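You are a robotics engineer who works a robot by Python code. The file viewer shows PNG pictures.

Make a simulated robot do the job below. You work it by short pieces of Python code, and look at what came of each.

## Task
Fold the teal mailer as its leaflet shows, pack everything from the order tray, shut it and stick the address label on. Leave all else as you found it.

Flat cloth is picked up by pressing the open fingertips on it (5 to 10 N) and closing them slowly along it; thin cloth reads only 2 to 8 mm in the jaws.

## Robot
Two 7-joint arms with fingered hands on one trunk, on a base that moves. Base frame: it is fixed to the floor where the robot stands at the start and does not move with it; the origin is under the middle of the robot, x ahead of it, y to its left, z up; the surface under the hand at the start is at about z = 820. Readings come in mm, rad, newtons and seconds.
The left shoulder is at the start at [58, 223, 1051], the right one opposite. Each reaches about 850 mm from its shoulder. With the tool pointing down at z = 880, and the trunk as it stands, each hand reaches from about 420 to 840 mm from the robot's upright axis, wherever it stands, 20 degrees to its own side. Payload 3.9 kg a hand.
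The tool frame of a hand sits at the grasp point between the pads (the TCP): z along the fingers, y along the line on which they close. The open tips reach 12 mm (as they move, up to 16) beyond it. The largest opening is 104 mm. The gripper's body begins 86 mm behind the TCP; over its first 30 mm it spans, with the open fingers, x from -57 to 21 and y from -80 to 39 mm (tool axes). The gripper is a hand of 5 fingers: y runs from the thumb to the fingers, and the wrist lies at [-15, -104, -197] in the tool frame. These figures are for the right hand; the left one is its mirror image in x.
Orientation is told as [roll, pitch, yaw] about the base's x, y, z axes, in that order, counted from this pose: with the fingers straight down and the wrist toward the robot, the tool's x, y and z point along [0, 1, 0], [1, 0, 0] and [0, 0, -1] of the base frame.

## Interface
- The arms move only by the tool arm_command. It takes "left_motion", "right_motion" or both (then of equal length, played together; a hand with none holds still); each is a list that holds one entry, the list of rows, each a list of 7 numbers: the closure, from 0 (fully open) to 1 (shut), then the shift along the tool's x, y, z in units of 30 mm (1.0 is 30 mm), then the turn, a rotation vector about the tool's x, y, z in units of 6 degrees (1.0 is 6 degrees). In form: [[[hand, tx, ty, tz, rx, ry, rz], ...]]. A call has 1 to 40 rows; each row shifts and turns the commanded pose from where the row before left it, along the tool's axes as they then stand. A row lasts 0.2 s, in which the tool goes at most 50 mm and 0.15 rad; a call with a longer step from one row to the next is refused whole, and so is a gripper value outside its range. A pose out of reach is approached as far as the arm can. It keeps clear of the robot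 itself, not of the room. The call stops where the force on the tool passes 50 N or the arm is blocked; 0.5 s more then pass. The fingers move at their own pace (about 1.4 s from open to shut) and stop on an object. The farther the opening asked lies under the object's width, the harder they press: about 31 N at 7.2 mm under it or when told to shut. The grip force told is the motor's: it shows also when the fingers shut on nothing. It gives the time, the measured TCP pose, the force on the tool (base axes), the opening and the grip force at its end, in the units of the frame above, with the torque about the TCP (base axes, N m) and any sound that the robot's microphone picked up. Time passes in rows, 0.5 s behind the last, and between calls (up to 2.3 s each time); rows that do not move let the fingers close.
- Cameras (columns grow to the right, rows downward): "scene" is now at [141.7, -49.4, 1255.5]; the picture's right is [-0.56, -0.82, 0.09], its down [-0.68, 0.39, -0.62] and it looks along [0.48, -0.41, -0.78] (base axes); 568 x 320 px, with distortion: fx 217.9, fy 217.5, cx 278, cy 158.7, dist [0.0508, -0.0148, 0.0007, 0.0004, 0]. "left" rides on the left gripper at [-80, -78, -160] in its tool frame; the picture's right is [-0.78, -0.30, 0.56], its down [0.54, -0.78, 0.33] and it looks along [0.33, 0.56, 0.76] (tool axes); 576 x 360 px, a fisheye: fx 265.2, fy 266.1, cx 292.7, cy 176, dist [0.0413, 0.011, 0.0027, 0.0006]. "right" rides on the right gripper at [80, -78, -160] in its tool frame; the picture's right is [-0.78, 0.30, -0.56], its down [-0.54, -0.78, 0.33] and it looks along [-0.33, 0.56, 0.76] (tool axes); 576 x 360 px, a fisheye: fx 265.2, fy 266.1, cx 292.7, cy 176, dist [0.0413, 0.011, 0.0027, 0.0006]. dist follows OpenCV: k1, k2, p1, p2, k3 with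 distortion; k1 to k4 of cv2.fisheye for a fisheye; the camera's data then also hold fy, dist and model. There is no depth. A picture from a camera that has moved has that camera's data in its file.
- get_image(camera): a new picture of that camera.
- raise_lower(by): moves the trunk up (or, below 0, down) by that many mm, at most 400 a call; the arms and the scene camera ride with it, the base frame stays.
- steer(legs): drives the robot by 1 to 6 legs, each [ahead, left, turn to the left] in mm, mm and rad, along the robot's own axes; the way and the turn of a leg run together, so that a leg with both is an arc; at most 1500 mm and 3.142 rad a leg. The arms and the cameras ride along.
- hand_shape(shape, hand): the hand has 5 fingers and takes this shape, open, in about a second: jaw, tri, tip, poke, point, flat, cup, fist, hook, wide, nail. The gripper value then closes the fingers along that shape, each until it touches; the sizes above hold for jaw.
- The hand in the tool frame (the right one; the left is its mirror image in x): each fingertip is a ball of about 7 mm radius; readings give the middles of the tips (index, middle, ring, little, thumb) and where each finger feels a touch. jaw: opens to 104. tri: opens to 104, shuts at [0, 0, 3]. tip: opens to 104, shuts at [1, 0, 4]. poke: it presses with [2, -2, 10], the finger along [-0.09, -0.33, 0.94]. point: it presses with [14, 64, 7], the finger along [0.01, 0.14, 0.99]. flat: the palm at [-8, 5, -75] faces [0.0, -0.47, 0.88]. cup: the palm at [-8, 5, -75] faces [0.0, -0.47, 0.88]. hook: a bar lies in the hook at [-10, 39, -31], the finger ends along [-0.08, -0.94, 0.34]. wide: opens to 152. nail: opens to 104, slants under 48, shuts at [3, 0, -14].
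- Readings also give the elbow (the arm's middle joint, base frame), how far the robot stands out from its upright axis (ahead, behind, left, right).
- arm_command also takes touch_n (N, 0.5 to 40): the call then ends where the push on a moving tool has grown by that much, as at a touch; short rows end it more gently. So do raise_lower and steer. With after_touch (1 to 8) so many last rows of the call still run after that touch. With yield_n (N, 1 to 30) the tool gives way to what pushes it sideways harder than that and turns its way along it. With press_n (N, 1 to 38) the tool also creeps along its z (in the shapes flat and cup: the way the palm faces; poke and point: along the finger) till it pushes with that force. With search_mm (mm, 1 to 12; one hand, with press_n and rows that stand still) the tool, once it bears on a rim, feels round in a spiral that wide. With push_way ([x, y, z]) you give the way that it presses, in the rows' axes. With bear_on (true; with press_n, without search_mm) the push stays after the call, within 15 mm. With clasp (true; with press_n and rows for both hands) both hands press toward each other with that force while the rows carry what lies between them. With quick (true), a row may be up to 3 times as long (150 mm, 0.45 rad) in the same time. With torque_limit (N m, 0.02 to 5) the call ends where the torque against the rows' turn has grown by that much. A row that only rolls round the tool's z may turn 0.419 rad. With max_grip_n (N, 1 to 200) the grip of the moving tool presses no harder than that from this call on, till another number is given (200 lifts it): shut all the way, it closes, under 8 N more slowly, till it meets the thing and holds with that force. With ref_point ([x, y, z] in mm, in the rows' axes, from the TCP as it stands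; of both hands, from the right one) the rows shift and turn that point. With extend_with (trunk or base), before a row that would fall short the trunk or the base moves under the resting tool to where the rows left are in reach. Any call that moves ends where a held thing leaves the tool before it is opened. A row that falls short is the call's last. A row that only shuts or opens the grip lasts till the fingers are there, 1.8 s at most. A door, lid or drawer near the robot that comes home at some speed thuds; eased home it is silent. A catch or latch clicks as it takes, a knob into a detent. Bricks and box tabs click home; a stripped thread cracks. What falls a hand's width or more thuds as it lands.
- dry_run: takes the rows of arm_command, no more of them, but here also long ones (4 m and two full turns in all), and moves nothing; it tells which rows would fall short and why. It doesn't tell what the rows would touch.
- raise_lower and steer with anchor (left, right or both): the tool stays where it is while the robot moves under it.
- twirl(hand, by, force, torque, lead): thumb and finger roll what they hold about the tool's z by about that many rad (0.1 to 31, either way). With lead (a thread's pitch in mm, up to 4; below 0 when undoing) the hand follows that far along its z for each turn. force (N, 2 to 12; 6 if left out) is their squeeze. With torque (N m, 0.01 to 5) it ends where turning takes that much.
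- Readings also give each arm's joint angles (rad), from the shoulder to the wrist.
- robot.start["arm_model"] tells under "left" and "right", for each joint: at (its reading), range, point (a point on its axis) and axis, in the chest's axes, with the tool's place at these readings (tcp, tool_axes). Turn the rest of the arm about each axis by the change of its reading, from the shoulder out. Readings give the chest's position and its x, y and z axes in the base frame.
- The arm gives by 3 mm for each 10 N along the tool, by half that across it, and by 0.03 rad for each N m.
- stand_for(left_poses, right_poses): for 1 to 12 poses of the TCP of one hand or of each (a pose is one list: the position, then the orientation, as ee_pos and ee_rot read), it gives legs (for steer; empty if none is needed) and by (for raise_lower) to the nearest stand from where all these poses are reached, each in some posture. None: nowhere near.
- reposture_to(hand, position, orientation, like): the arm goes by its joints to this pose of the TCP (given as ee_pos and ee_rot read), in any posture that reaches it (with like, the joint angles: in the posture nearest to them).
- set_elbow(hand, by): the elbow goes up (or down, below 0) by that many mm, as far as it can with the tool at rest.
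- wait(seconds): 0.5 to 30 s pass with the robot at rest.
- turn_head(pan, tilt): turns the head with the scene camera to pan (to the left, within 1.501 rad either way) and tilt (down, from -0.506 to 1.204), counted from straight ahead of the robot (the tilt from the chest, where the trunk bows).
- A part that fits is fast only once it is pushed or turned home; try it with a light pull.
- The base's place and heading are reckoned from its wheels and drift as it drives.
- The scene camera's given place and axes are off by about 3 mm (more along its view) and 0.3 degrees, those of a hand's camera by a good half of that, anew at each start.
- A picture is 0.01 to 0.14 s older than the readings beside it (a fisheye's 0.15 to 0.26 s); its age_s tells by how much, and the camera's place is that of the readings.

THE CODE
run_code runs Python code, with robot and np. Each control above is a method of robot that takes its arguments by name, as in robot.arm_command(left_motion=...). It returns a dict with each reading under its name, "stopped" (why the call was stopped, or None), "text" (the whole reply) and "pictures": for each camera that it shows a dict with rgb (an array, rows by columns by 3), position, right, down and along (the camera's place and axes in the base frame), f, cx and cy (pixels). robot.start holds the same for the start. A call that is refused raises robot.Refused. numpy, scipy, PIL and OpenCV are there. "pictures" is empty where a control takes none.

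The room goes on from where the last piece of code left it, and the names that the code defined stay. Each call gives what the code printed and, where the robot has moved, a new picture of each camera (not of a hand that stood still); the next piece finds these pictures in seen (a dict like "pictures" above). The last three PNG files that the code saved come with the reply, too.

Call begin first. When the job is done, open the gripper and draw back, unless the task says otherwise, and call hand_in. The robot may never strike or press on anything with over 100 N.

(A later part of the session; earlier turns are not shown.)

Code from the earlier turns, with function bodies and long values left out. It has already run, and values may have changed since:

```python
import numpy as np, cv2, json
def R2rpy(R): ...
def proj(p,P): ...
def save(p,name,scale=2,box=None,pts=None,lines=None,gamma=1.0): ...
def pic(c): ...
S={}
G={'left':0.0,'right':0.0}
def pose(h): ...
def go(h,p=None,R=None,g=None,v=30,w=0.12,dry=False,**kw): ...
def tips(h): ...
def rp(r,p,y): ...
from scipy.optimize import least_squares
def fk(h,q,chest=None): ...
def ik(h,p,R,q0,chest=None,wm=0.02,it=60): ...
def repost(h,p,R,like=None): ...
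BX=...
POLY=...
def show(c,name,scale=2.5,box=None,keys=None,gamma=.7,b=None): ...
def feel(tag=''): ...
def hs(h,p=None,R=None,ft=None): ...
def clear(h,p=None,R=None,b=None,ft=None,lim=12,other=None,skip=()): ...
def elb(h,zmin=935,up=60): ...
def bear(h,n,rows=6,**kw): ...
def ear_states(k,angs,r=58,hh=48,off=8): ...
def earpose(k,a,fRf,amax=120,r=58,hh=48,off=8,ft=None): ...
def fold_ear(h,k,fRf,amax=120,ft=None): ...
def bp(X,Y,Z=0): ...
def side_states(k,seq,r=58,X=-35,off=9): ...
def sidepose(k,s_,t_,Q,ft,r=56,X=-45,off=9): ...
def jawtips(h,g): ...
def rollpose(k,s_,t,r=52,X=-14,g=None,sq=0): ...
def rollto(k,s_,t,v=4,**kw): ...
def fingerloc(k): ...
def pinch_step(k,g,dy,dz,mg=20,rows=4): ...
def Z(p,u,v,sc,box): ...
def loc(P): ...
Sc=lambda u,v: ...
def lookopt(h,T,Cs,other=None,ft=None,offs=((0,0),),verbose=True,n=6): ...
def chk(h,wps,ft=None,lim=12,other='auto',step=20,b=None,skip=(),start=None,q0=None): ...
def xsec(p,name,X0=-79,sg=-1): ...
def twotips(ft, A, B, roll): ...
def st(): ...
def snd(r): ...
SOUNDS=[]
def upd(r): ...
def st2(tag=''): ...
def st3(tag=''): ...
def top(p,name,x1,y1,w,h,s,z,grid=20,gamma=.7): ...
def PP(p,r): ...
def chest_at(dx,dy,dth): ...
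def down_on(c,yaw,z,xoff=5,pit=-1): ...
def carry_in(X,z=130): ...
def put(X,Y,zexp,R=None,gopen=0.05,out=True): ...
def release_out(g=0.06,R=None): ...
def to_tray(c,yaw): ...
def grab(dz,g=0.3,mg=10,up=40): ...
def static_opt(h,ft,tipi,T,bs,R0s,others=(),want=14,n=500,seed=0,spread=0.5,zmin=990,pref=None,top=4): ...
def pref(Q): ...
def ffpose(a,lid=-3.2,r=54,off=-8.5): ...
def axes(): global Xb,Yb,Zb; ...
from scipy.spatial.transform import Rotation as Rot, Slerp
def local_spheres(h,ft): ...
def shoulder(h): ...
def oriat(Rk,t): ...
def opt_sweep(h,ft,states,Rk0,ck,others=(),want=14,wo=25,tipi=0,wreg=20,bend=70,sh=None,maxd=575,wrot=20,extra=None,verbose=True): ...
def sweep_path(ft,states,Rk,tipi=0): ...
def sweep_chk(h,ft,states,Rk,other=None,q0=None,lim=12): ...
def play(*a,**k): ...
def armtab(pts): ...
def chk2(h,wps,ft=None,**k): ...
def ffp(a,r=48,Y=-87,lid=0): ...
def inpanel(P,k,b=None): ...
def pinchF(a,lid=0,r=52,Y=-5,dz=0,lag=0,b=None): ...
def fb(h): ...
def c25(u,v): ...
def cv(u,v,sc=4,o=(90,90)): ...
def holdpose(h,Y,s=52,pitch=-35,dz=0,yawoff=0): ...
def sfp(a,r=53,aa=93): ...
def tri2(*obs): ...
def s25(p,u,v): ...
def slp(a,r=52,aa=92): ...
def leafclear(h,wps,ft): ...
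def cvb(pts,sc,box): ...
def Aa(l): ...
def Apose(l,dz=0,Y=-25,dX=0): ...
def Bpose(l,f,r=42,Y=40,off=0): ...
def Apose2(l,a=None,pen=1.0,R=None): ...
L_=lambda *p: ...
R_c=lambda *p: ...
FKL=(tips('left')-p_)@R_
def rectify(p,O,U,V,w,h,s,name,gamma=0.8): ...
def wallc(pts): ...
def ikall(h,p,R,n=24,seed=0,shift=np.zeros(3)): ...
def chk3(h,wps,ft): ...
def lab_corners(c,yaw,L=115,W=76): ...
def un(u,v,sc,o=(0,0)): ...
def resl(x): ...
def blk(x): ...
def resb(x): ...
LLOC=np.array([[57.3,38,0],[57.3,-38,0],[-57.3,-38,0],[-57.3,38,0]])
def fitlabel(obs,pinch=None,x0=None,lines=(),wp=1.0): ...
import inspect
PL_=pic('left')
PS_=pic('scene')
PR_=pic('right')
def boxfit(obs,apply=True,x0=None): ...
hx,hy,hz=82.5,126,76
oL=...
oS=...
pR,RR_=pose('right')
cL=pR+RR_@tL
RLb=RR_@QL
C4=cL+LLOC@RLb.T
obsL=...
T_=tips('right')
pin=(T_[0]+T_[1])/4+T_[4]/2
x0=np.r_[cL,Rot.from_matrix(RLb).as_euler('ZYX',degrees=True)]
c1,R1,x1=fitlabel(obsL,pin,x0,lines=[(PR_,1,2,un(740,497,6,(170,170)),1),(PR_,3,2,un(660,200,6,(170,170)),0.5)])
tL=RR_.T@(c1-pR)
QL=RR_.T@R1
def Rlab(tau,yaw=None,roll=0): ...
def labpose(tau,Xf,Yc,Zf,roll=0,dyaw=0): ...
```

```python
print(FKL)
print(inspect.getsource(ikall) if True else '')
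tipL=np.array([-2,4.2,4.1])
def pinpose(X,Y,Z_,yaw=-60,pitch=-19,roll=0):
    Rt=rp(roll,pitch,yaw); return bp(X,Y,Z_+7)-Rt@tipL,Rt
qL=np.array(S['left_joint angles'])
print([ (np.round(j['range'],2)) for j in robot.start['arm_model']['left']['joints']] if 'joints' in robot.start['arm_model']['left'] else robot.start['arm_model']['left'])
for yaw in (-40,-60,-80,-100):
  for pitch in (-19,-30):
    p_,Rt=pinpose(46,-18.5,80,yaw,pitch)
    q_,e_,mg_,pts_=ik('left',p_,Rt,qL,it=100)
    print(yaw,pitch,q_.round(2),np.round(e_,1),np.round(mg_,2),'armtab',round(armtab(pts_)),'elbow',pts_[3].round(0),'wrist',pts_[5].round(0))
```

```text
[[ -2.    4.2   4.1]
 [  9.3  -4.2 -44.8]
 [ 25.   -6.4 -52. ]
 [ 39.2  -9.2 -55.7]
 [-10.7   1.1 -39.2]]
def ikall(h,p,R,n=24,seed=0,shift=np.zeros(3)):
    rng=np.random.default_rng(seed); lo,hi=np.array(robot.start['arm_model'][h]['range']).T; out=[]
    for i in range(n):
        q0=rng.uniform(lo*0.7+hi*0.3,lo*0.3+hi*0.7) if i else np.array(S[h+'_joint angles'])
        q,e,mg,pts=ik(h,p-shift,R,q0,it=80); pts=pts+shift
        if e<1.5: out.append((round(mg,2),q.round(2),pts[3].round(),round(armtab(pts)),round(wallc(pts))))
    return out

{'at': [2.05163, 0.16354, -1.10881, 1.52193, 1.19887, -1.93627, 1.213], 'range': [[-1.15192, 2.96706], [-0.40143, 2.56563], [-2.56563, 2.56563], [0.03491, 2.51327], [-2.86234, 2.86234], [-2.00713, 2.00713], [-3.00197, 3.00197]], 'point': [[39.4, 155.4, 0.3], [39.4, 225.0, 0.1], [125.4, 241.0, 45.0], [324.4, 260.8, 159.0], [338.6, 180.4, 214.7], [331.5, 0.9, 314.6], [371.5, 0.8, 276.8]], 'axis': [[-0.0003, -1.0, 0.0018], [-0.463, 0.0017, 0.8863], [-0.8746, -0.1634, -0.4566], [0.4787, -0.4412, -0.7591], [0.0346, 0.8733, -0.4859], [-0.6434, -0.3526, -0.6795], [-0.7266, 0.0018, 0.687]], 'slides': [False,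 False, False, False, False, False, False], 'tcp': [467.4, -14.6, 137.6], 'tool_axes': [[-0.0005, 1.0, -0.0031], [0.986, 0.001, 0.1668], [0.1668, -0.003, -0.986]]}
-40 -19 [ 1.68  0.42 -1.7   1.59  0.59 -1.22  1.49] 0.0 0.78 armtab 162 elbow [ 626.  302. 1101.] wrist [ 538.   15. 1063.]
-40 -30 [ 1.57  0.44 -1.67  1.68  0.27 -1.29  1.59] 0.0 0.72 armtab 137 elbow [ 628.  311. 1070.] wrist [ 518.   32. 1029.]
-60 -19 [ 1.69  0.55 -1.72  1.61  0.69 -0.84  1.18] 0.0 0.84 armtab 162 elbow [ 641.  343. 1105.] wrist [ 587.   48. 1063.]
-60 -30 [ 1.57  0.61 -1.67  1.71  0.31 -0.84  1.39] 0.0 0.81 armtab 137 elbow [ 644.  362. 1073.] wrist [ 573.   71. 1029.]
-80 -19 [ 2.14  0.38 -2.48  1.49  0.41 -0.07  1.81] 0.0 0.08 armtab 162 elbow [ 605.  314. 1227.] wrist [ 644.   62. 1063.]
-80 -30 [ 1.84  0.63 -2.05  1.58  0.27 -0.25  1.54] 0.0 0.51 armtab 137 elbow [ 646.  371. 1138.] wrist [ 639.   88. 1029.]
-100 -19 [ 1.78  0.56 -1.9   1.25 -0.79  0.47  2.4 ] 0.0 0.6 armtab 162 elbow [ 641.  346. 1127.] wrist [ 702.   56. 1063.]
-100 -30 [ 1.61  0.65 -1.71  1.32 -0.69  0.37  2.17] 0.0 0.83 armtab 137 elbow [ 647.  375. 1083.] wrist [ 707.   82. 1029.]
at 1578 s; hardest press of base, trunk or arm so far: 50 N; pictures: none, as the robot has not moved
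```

```python
def hh(pl,Rl_,pr,Rr_,ftl=None):
    A,ra,na=hs('left',pl,Rl_,FKL if ftl is None else ftl); B_,rb,nb=hs('right',pr,Rr_,None)
    D=np.linalg.norm(A[:,None]-B_[None],axis=2)-np.array(ra)[:,None]-np.array(rb)[None]
    i,j=np.unravel_index(D.argmin(),D.shape); return round(D.min()),na[i],nb[j]
pr,Rr_=labpose(26,56,-18.5,76)
for yaw in (-50,-60,-70):
    pl,Rl_=pinpose(46,-18.5,80,yaw,-19)
    print(yaw,hh(pl,Rl_,pr,Rr_),'cam',loc(pl+Rl_@np.array([-80,-78,-160])))
pl,Rl_=pinpose(50,30,76+100,-62,-19)
pr2,Rr2=labpose(26,56,-18.5,76+60)
print(hh(pl,Rl_,pr2,Rr2))
chk3('left',[(pl,Rl_)],FKL); leafclear('left',[(pl,Rl_)],FKL)
go('left',pl,Rl_,g=1 if False else None,dry=True)
chk3('right',[(pr2,Rr2)],None)
go('right',pr2,Rr2,g=1,dry=True)
print(G)
```

```text
-50 (1, 'thumb', 'f0') cam [-106.4  -25.8  215.4]
-60 (13, 'thumb', 'f0') cam [-105.4    0.8  215.4]
-70 (25, 'cam', 'knuckle') cam [-99.7  26.8 215.4]
(61, 'thumb', 'f0')
   0 [ 770.  108. 1065.] ik 159 
   1 [ 761.   91. 1059.] ik 323 
   2 [ 751.   75. 1053.] ik 328 
   3 [ 742.   58. 1047.] ik 266 
   4 [ 733.   42. 1042.] ik 155 
n 11 ik worst 327.6 margin 0.01 elbow zmin 1149 end elbow [ 648.  394. 1149.]
   arm-table clearance min 258
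   wall: arm 879 hand 820 [ 1.85  0.7  -1.65  1.69  0.98 -0.88  0.93]
left hand would fall short: row 1, 2, 3, 4, 5, 6, 7, 8 (row 1: joint 3, 7 at its end (1 is at the shoulder); short by 19.0 mm and 0.035 rad; another posture of the arm reaches the last pose; with extend_with the robot looks for a place from which the rows are in reach)
left fingertips at the last pose, as now bent (base frame): [[676.0, -59.0, 1004.0], [676.0, -35.0, 1050.0], [687.0, -23.0, 1056.0], [697.0, -15.0, 1063.0], [664.0, -45.0, 1044.0]]
n 14 ik worst 0.0 margin 0.41 elbow zmin 801 end elbow [123. -23. 825.]
   arm-table clearance min 78
   wall: arm 545 hand 534 [ 0.61  0.11 -0.8   1.88 -0.93 -0.73  1.04]
every row is in reach
right fingertips at the last pose, as now bent (base frame): [[593.0, -73.0, 1005.0], [584.0, -88.0, 1007.0], [517.0, -64.0, 1022.0], [506.0, -71.0, 1022.0], [585.0, -79.0, 996.0]]
{'left': 0.0, 'right': 1.0}
at 1578 s; hardest press of base, trunk or arm so far: 50 N; pictures: scene
```

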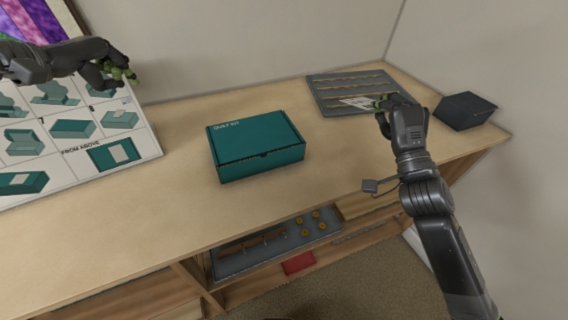

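```python
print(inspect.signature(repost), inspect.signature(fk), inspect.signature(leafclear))
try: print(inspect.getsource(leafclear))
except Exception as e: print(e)
for yaw,pitch in ((-100,-28),(-105,-25),(-110,-28)):
    pl,Rl_=pinpose(46,-18.5,80,yaw,pitch)
    q_,e_,mg_,pts_=ik('left',pl,Rl_,np.array([1.61,0.65,-1.71,1.32,-0.69,0.37,2.17]),it=100)
    print(yaw,pitch,hh(pl,Rl_,pr,Rr_),'cam',loc(pl+Rl_@np.array([-80,-78,-160])),q_.round(2),np.round(e_,1),pts_[3].round(),pts_[5].round())
plh,Rlh=pinpose(40,50,76+120,-102,-28)
qh,e_,mg_,pts_=ik('left',plh,Rlh,np.array([1.61,0.65,-1.71,1.32,-0.69,0.37,2.17]),it=100); print(plh,qh.round(2),e_,mg_)
qL=np.array(S['left_joint angles'])
for t_ in np.linspace(0,1,9):
    o_=fk('left',qL*(1-t_)+qh*t_)
    print(t_,[np.round(np.array(a_),0).tolist() if np.ndim(a_)==1 else np.shape(a_) for a_ in o_])
```

```text
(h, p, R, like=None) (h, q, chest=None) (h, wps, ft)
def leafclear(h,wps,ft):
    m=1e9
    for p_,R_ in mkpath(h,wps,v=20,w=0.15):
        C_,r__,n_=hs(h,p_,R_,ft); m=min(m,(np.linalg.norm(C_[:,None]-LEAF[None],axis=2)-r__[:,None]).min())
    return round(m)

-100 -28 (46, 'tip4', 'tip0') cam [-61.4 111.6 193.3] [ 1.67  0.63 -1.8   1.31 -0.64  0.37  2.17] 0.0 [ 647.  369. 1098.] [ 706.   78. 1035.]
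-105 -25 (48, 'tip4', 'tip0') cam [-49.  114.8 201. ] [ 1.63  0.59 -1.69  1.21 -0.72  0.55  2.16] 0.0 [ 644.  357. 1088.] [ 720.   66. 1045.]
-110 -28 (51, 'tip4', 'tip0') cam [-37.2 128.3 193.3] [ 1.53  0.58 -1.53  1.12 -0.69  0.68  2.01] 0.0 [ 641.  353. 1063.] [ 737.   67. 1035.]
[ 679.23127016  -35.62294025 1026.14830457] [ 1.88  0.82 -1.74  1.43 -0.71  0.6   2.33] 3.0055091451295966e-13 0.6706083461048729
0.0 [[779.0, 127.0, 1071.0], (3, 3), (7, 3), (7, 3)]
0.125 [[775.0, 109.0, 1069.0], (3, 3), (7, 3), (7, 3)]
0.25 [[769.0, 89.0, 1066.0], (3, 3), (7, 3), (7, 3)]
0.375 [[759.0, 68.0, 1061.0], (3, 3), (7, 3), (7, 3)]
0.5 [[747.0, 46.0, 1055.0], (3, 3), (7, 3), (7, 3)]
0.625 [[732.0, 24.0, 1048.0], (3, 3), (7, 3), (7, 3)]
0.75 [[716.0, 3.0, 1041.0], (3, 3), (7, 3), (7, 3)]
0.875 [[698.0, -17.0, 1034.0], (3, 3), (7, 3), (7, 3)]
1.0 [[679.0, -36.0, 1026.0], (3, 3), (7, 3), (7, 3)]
at 1578 s; hardest press of base, trunk or arm so far: 50 N; pictures: none, as the robot has not moved
```

```python
repost('left',plh,Rlh,like=qh.tolist())
print(pose('left'),S['left_joint angles'],S['left_elbow'],S['stopped'])
```

```text
| right_touch: [[8.6, -0.2, 4.4], [-9.2, 0.3, 3.2], -, -, [0.5, -0.6, 3.0]]
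  | hardest press of base, trunk or arm so far: 50 N
  | stops so far: 1
left [678.7, -36.8, 1027.3] rpy [0.1, -27.8, -101.9] F [0.0, 0.8, -0.2] w 0.0 g 0.1
[1.883, 0.831, -1.744, 1.438, -0.721, 0.595, 2.339] [649.6, 433.3, 1148.3]
(array([ 678.7,  -36.8, 1027.3]), array([[ 9.78705433e-01, -1.81999041e-01, -9.49316813e-02],
       [-2.05267855e-01, -8.65751763e-01, -4.56441664e-01],
       [ 8.84674802e-04,  4.66208359e-01, -8.84674507e-01]])) [1.883, 0.831, -1.744, 1.438, -0.721, 0.595, 2.339] [649.6, 433.3, 1148.3] None
at 1580 s; hardest press of base, trunk or arm so far: 50 N; pictures: scene, left
```

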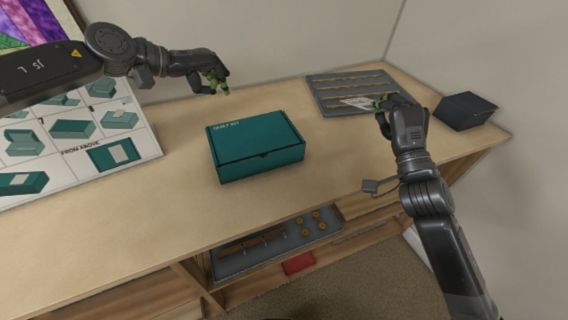

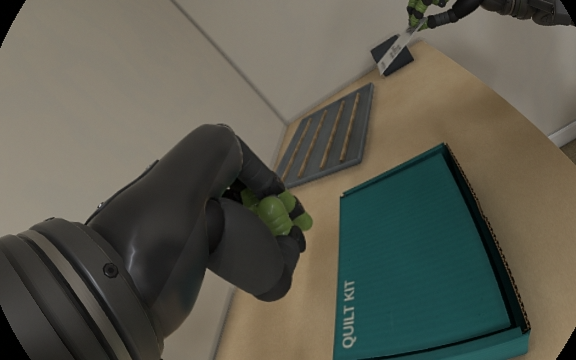

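```python
pr2,Rr2=labpose(26,56,-18.5,76+45)
print(hh(*pose('left'),pr2,Rr2))
go('right',pr2,Rr2,g=1,v=15,w=0.05)
def armnow(h):
    o_=fk(h,np.array(S[h+'_joint angles'])); return round(armtab(o_[2])),S[h+'_elbow'],S[h+'_joint angles']
print(armnow('right'),S['stopped'])
robot.wait(seconds=0.6)
PL_=pic('left'); PS_=pic('scene'); PR_=pic('right')
pR,RR_=pose('right'); cL=pR+RR_@tL; RLb=RR_@QL; C4=cL+LLOC@RLb.T
BXC=[bp(hx,hy,hz),bp(hx,-hy,hz),bp(-hx,-hy,hz),bp(-hx,hy,hz)]
save(PL_,'l.png',4,(300,90,576,360),pts=list(C4)+BXC,gamma=0.8); save(PS_,'s.png',6,(190,70,350,200),pts=list(C4)+BXC,gamma=0.8); save(PR_,'r.png',3.5,(40,130,400,360),pts=list(C4)+BXC,gamma=0.7)
```

```text
(81, 'tip0', 'f0')
  | right_touch: [[9.1, -0.1, 3.7], [-9.2, -0.1, 2.9], -, -, [-0.4, -0.8, 3.1]]
  | right joints allow a turn about the tool's z of: [0.175, -2.443]
  | hardest press of base, trunk or arm so far: 50 N
  | stops so far: 1
right [582.5, -76.2, 987.6] rpy [-10.8, -71.4, -22.3] F [0.3, 0.4, 0.9] w 0.1 g 12.4
(68, [120.2, 22.0, 804.2], [0.483, 0.0, -0.688, 1.857, -1.005, -0.579, 0.963]) None
at 1585 s; hardest press of base, trunk or arm so far: 50 N; pictures: scene, right, l.png, s.png, r.png
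```

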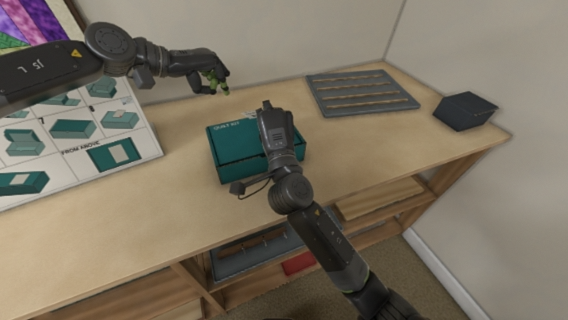

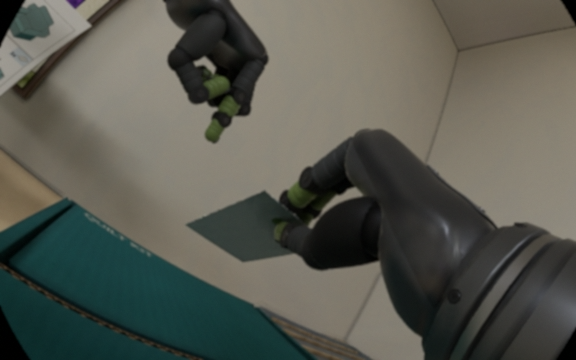

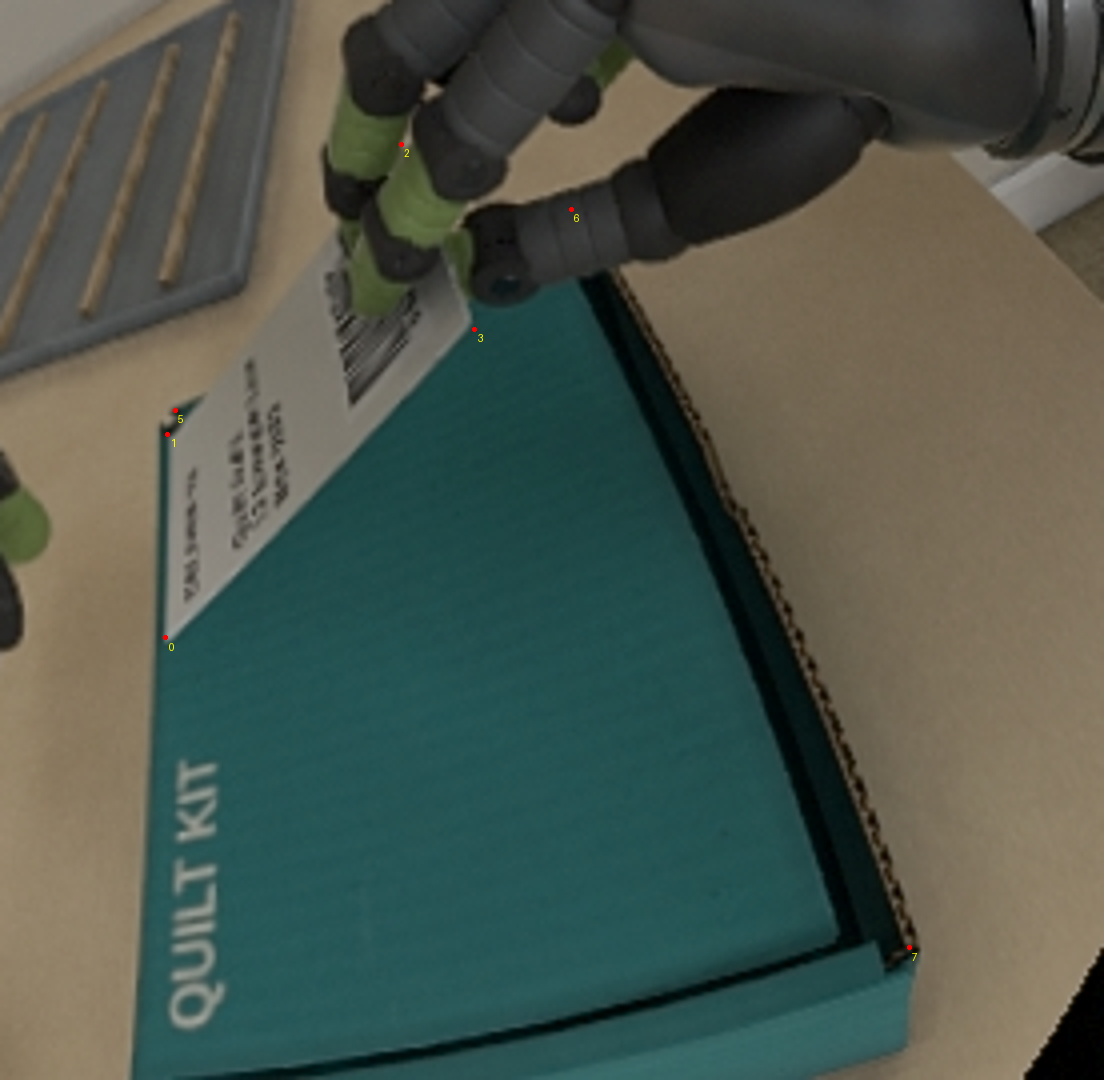

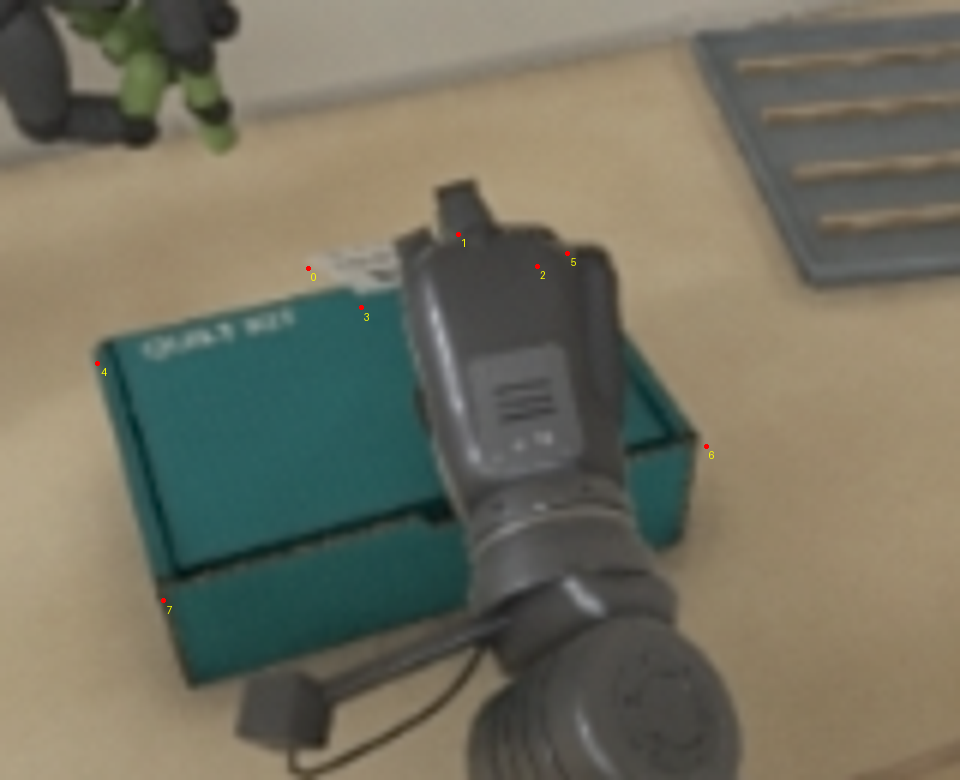

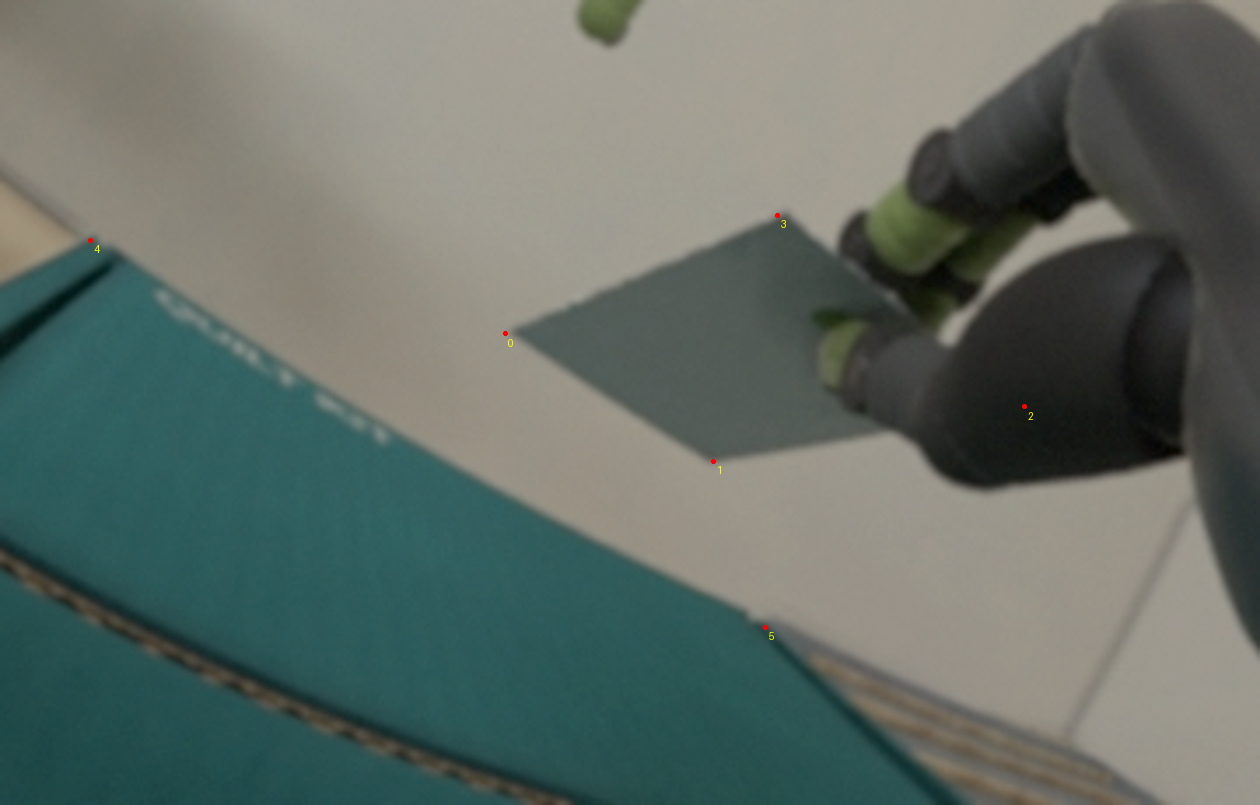

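```python
oLf=(300,90); oRt=(40,130)
obsL=[(PR_,0,un(510,333,3.5,oRt),1),(PR_,1,un(713,462,3.5,oRt),1),(PR_,3,un(784,210,3.5,oRt),1),
      (PL_,0,un(167,645,4,oLf),1),(PL_,1,un(168,436,4,oLf),1),(PL_,3,un(473,320,4,oLf),1)]
T_=tips('right'); pin=(T_[0]+T_[1])/4+T_[4]/2
x0=np.r_[cL,Rot.from_matrix(RLb).as_euler('ZYX',degrees=True)]; print(x0.round(1))
c1,R1,x1=fitlabel(obsL,pin,x0,lines=[(PR_,1,2,un(880,432,3.5,oRt),1),(PL_,1,2,un(335,237,4,oLf),1)])
tL=RR_.T@(c1-pR); QL=RR_.T@R1
ob=[(PR_,(hx,hy,hz),un(92,238,3.5,oRt),1),(PR_,(hx,-hy,hz),un(776,622,3.5,oRt),1),(PL_,(-hx-1.5,hy,hz),un(918,963,4,oLf),1),(PL_,(hx+1.5,-114.5,hz+1.5),un(161,426,4,oLf),1),(PL_,(-hx-1.5,hy,0),un(907,1043,4,oLf),1)]
boxfit(ob,True)
print([loc(c_) for c_ in c1+LLOC@R1.T])
pr3,Rr3=labpose(26,56,-18.5,76+11)
q_,e_,mg_,pts_=ik('right',pr3,Rr3,np.array(S['right_joint angles']),it=80); print(armtab(pts_),np.degrees(R2rpy(Rr3)))
go('right',pr3,Rr3,g=1,v=8,w=0.03)
print(armnow('right'),S['stopped'])
robot.wait(seconds=0.6)
PL_=pic('left'); PR_=pic('right')
pR,RR_=pose('right'); cL=pR+RR_@tL; RLb=RR_@QL; C4=cL+LLOC@RLb.T
TG=[bp(56.3,19.5,77),bp(56.3,-56.5,77),bp(-58.3,-56.5,77),bp(-58.3,19.5,77)]
save(PL_,'l.png',4,(300,90,576,360),pts=list(C4)+TG,gamma=0.8); save(PR_,'r.png',3.5,(40,130,400,360),pts=list(C4)+TG,gamma=0.7)
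```

```text
[618.5 -90.2 968.5 -22.1  25.7   0. ]
label [ 6.182e+02 -8.970e+01  9.690e+02 -2.160e+01  2.610e+01  9.000e-01] res [-1.5 -0.5 -0.3  0.1  0.  -0.1 -0.  -1.8  0.5  0.   0.2  0.7 -0.7  1.2
 -0.1]
box [621.  -70.7 -22.8] res [-0.4  0.2 -2.7  1.9 -1.5 -0.3  3.   0.7  0.3 -0.8]
[array([ 55.7,  20.4, 122.8]), array([ 56.7, -55.6, 121.8]), array([-46.2, -57.7, 172.2]), array([-47.2,  18.3, 173.2])]
42.97205620074796 [-13.29060733 -71.46067649 -20.68213137]
  | right_touch: [[8.6, -0.7, 3.9], [-10.4, 0.1, 3.0], -, -, [0.2, -0.4, 3.9]]
  | right joints allow a turn about the tool's z of: [0.524, -2.443]
  | hardest press of base, trunk or arm so far: 50 N
  | stops so far: 1
right [583.8, -75.4, 953.0] rpy [-14.3, -71.2, -19.5] F [-0.2, -0.3, 0.1] w 0.1 g 12.4
(43, [103.2, -2.8, 808.3], [0.511, 0.091, -0.799, 1.796, -1.164, -0.646, 1.204]) None
at 1587 s; hardest press of base, trunk or arm so far: 50 N; pictures: scene, right, l.png, r.png
```

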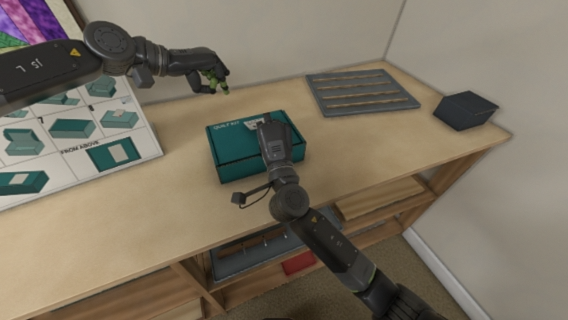

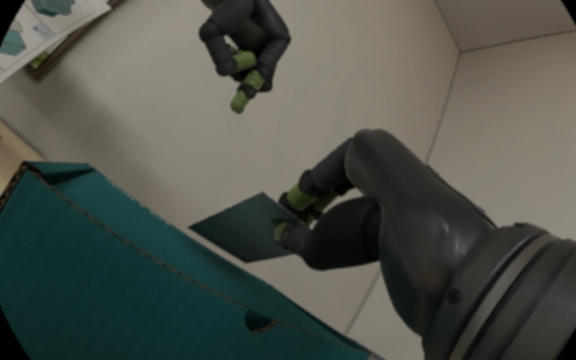

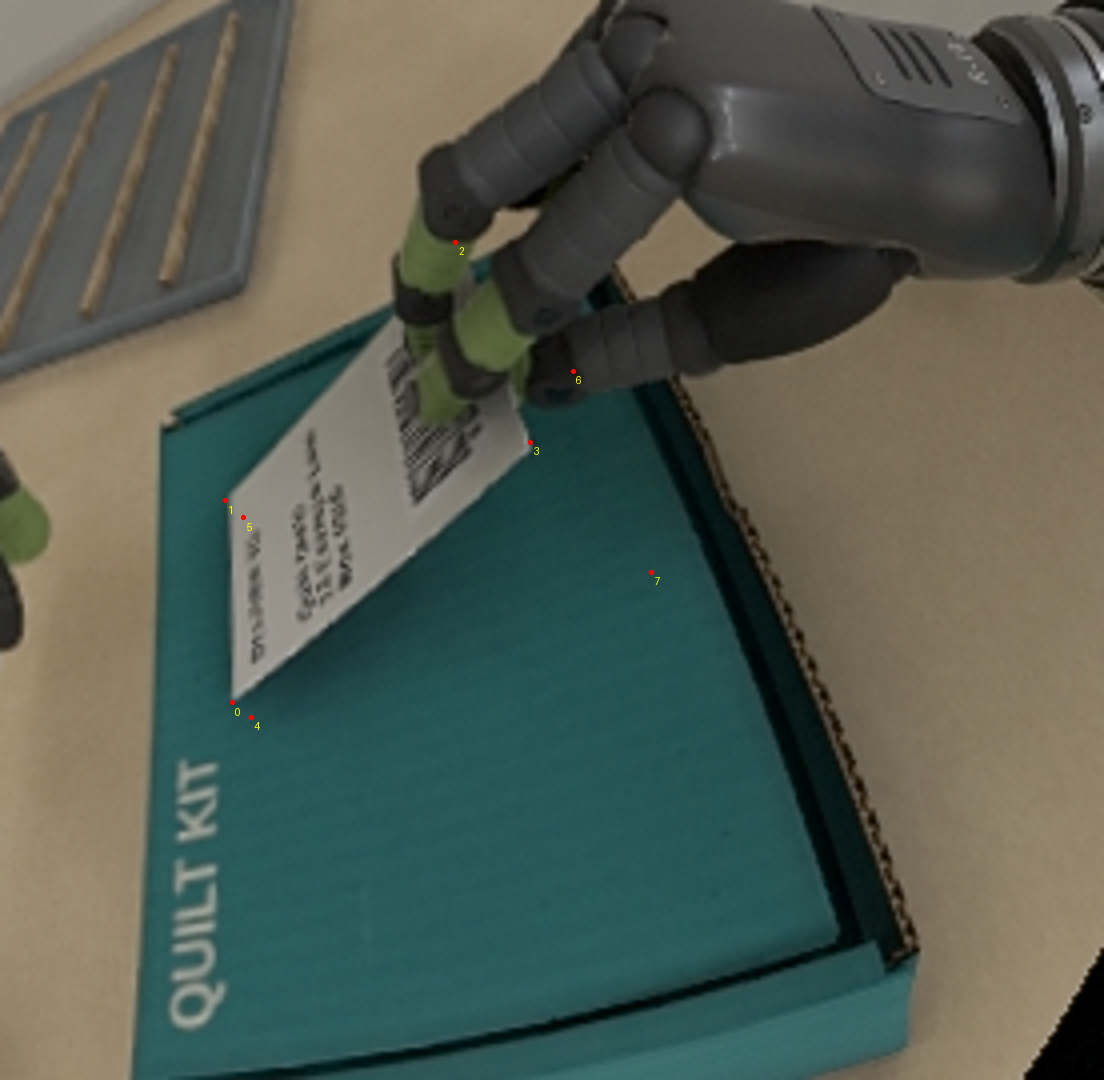

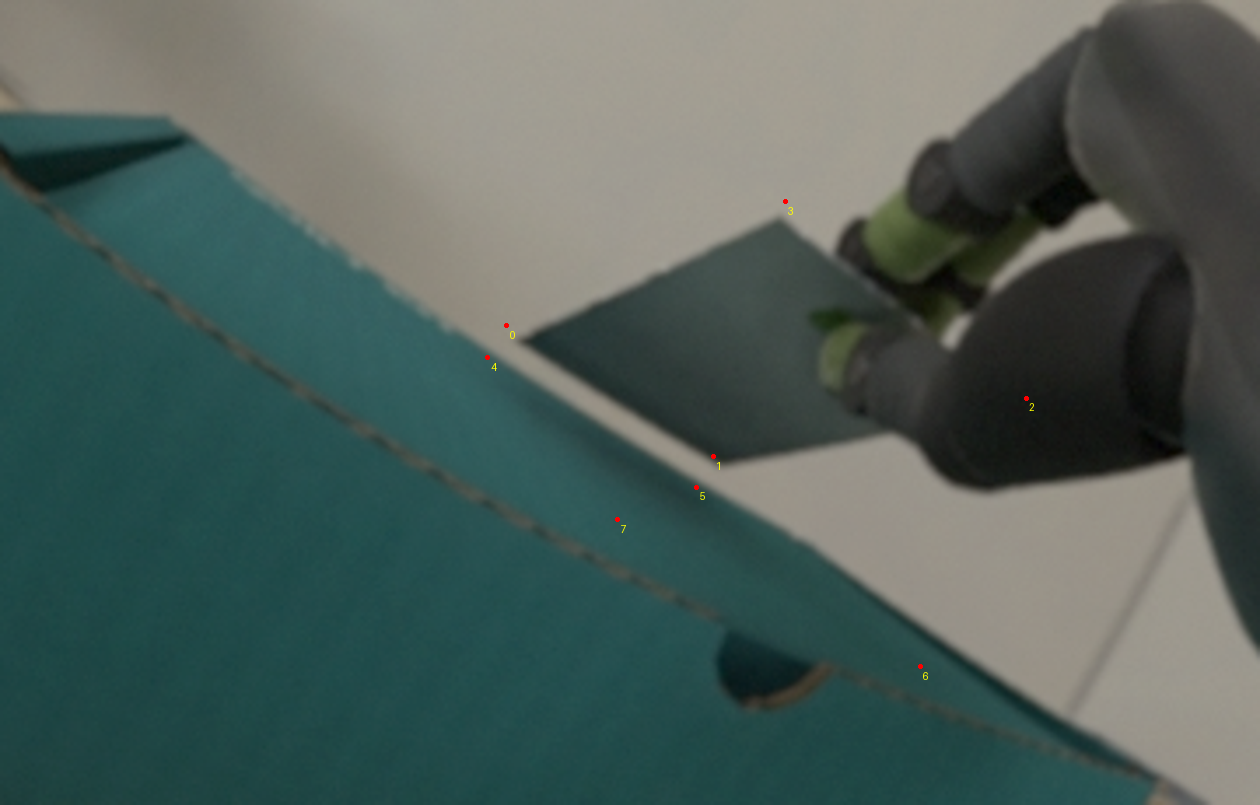

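```python
obsL=[(PR_,0,un(520,341,3.5,oRt),1),(PR_,1,un(720,464,3.5,oRt),1),(PR_,3,un(780,215,3.5,oRt),1),
      (PL_,0,un(233,703,4,oLf),1),(PL_,1,un(229,494,4,oLf),1),(PL_,3,un(533,450,4,oLf),1)]
T_=tips('right'); pin=(T_[0]+T_[1])/4+T_[4]/2
x0=np.r_[cL,Rot.from_matrix(RLb).as_euler('ZYX',degrees=True)]; print(x0.round(1))
c1,R1,x1=fitlabel(obsL,pin,x0,lines=[(PR_,1,2,un(880,435,3.5,oRt),1),(PL_,1,2,un(390,322,4,oLf),1)])
tL=RR_.T@(c1-pR); QL=RR_.T@R1
print([loc(c_) for c_ in c1+LLOC@R1.T], BX['yaw'])
pr4,Rr4=labpose(26,56.5,-18.5,76+0.5)
print(loc(pr4),loc(pR),np.degrees(R2rpy(Rr4)))
clear('right',pr4,Rr4,lim=25)
go('right',pr4,Rr4,g=1,v=3,w=0.02,touch_n=2.0)
print(armnow('right'),S['stopped'])
pl,Rl_=pinpose(44,-15,76+40,-102,-28)
print(hh(pl,Rl_,*pose('right')))
go('left',pl,Rl_,v=15,w=0.05)
robot.wait(seconds=0.6)
PL_=pic('left'); PR_=pic('right')
pR,RR_=pose('right'); cL=pR+RR_@tL; RLb=RR_@QL; C4=cL+LLOC@RLb.T
save(PL_,'l.png',4,(250,40,576,300),pts=list(C4)+TG,gamma=0.8); save(PR_,'r.png',3.5,(40,130,400,360),pts=list(C4)+TG,gamma=0.7)
```

```text
[ 6.191e+02 -8.960e+01  9.342e+02 -2.260e+01  2.630e+01 -4.000e-01]
label [618.3 -91.5 932.7 -24.3  26.2  -1.7] res [-2.1 -0.5  0.5  0.1 -0.3 -0.2  0.2 -1.7 -0.2 -0.3 -0.5 -0.5  0.   0.4
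  1.1]
[array([57.4, 16.3, 84.9]), array([ 56.4, -59.6,  86.9]), array([-46.4, -56.9, 137.6]), array([-45.3,  19.1, 135.6])] -22.76020183464667
[-33.1 -18.  121.7] [-32.5 -18.8 131.5] [ -9.52698854 -71.44311525 -23.18643432]
  | right_touch: [[8.3, -1.5, 3.8], [-10.4, 0.1, 2.7], -, -, [0.3, -1.7, 3.2]]
  | right joints allow a turn about the tool's z of: [0.524, -2.443]
  | hardest press of base, trunk or arm so far: 50 N
  | stops so far: 1
right [584.0, -74.5, 943.6] rpy [-8.8, -71.3, -24.1] F [0.5, -0.3, 1.0] w 0.1 g 12.4
(38, [105.1, -12.6, 811.0], [0.534, 0.124, -0.845, 1.78, -1.185, -0.686, 1.302]) None
(52, 'thumb', 'tip0')
  | right_touch: [[8.2, -0.9, 4.8], [-10.2, -0.8, 2.9], -, -, [0.4, -1.3, 3.3]]
  | left joints allow a turn about the tool's z of: [1.222, -0.524]
  | hardest press of base, trunk or arm so far: 50 N
  | stops so far: 1
left [656.7, -95.6, 946.7] rpy [-0.4, -28.1, -102.1] F [-0.2, 0.1, -0.3] w 0.0 g 0.1
at 1591 s; hardest press of base, trunk or arm so far: 50 N; pictures: scene, right, left, l.png, r.png
```

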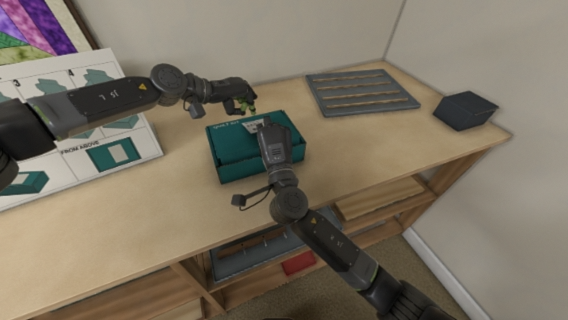

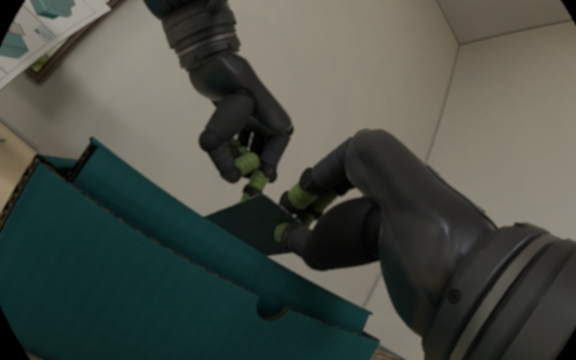

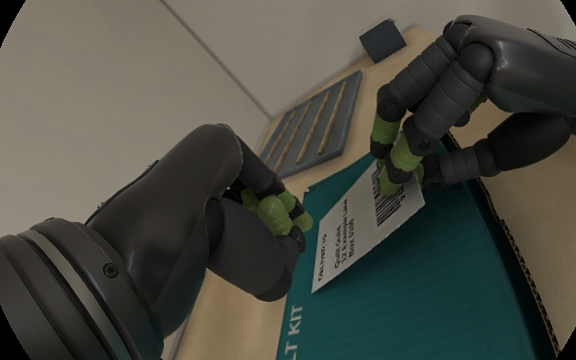

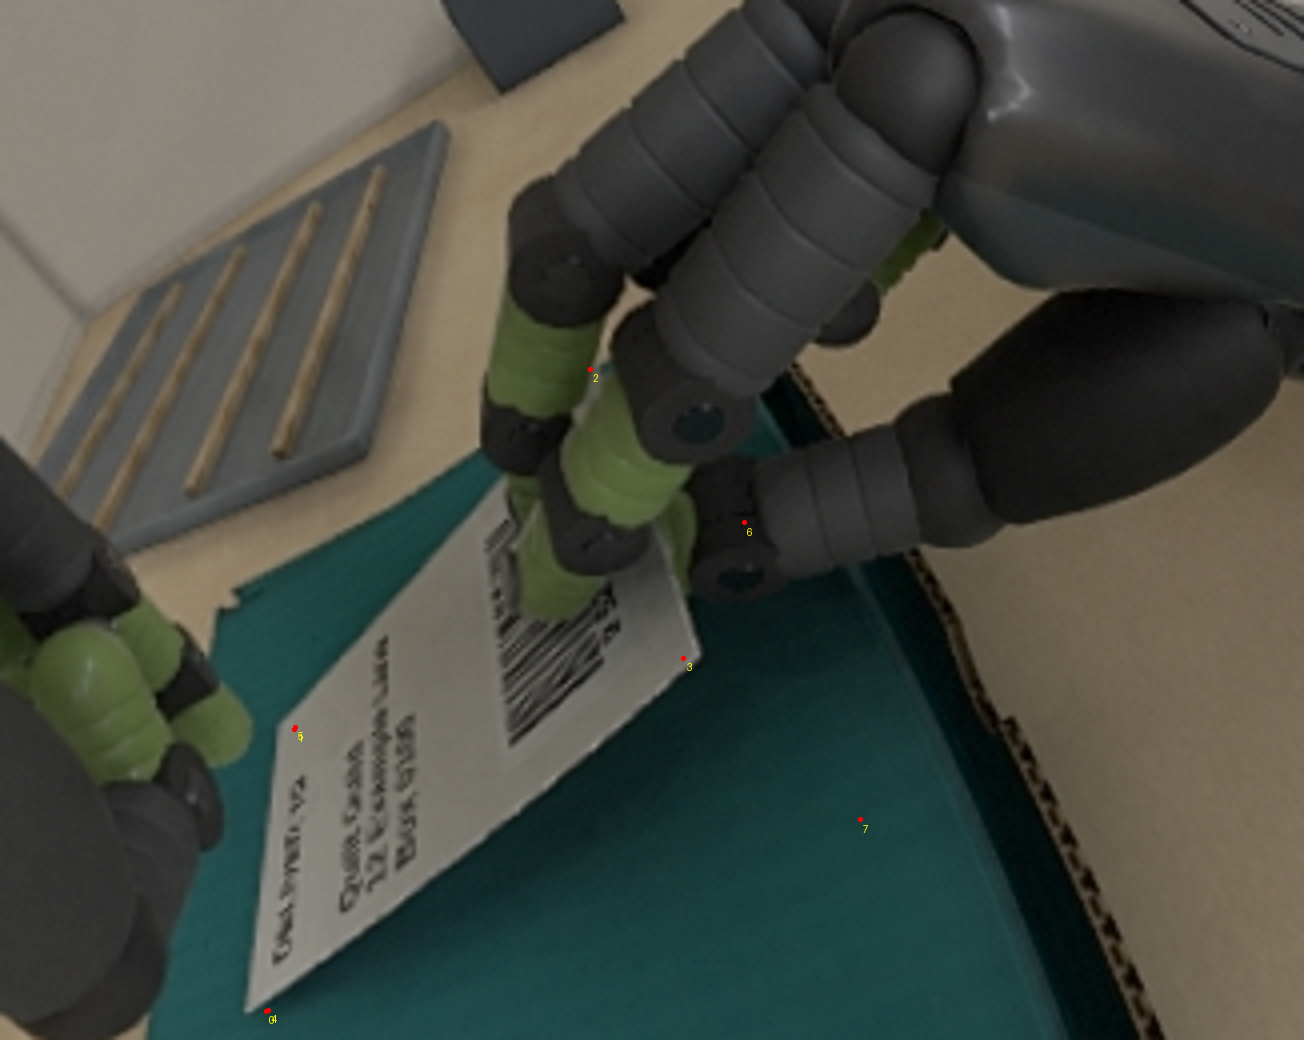

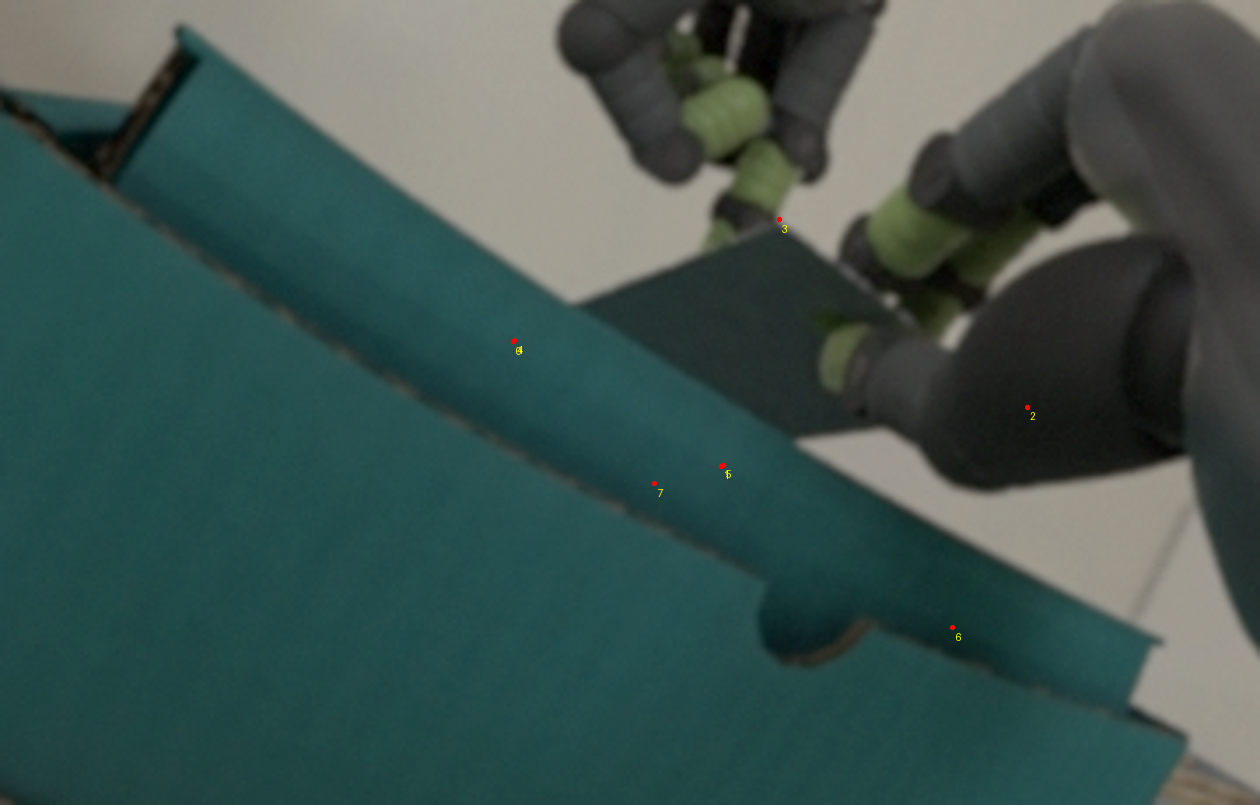

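```python
feel('a'); print(fb('right'),fb('left'),S['right_ft_torque'],S.get('right_touch'),SOUNDS[-3:])
PL2=pic('left'); PR2=pic('right'); PS2=pic('scene')
b_=dict(BX); b_['lid']=82
show(PL2,'l.png',4,(250,100,576,360),keys=['lid','F'],b=b_); show(PR2,'r.png',3.2,(0,110,400,360),keys=['lid','F'],b=b_); show(PS2,'s.png',7,(190,90,330,200),keys=['lid'],b=b_)
```

```text
a L [-0.4, -0.24, -0.18] [] R [0.06, 0.22, -0.18] [0, 1, 4]
[-0.   0.2 -0.2] [-0.3 -0.4 -0.2] [-0.03, 0.01, 0.0] [[8.3, -0.8, 4.2], [-10.4, 0.4, 2.3], None, None, [-1.0, -1.7, 2.7]] [(813.0, 'heard: click, click'), (866.5, 'heard: click, click'), (871.5, 'heard: click, click')]
at 1592 s; hardest press of base, trunk or arm so far: 50 N; pictures: scene, l.png, r.png, s.png
```

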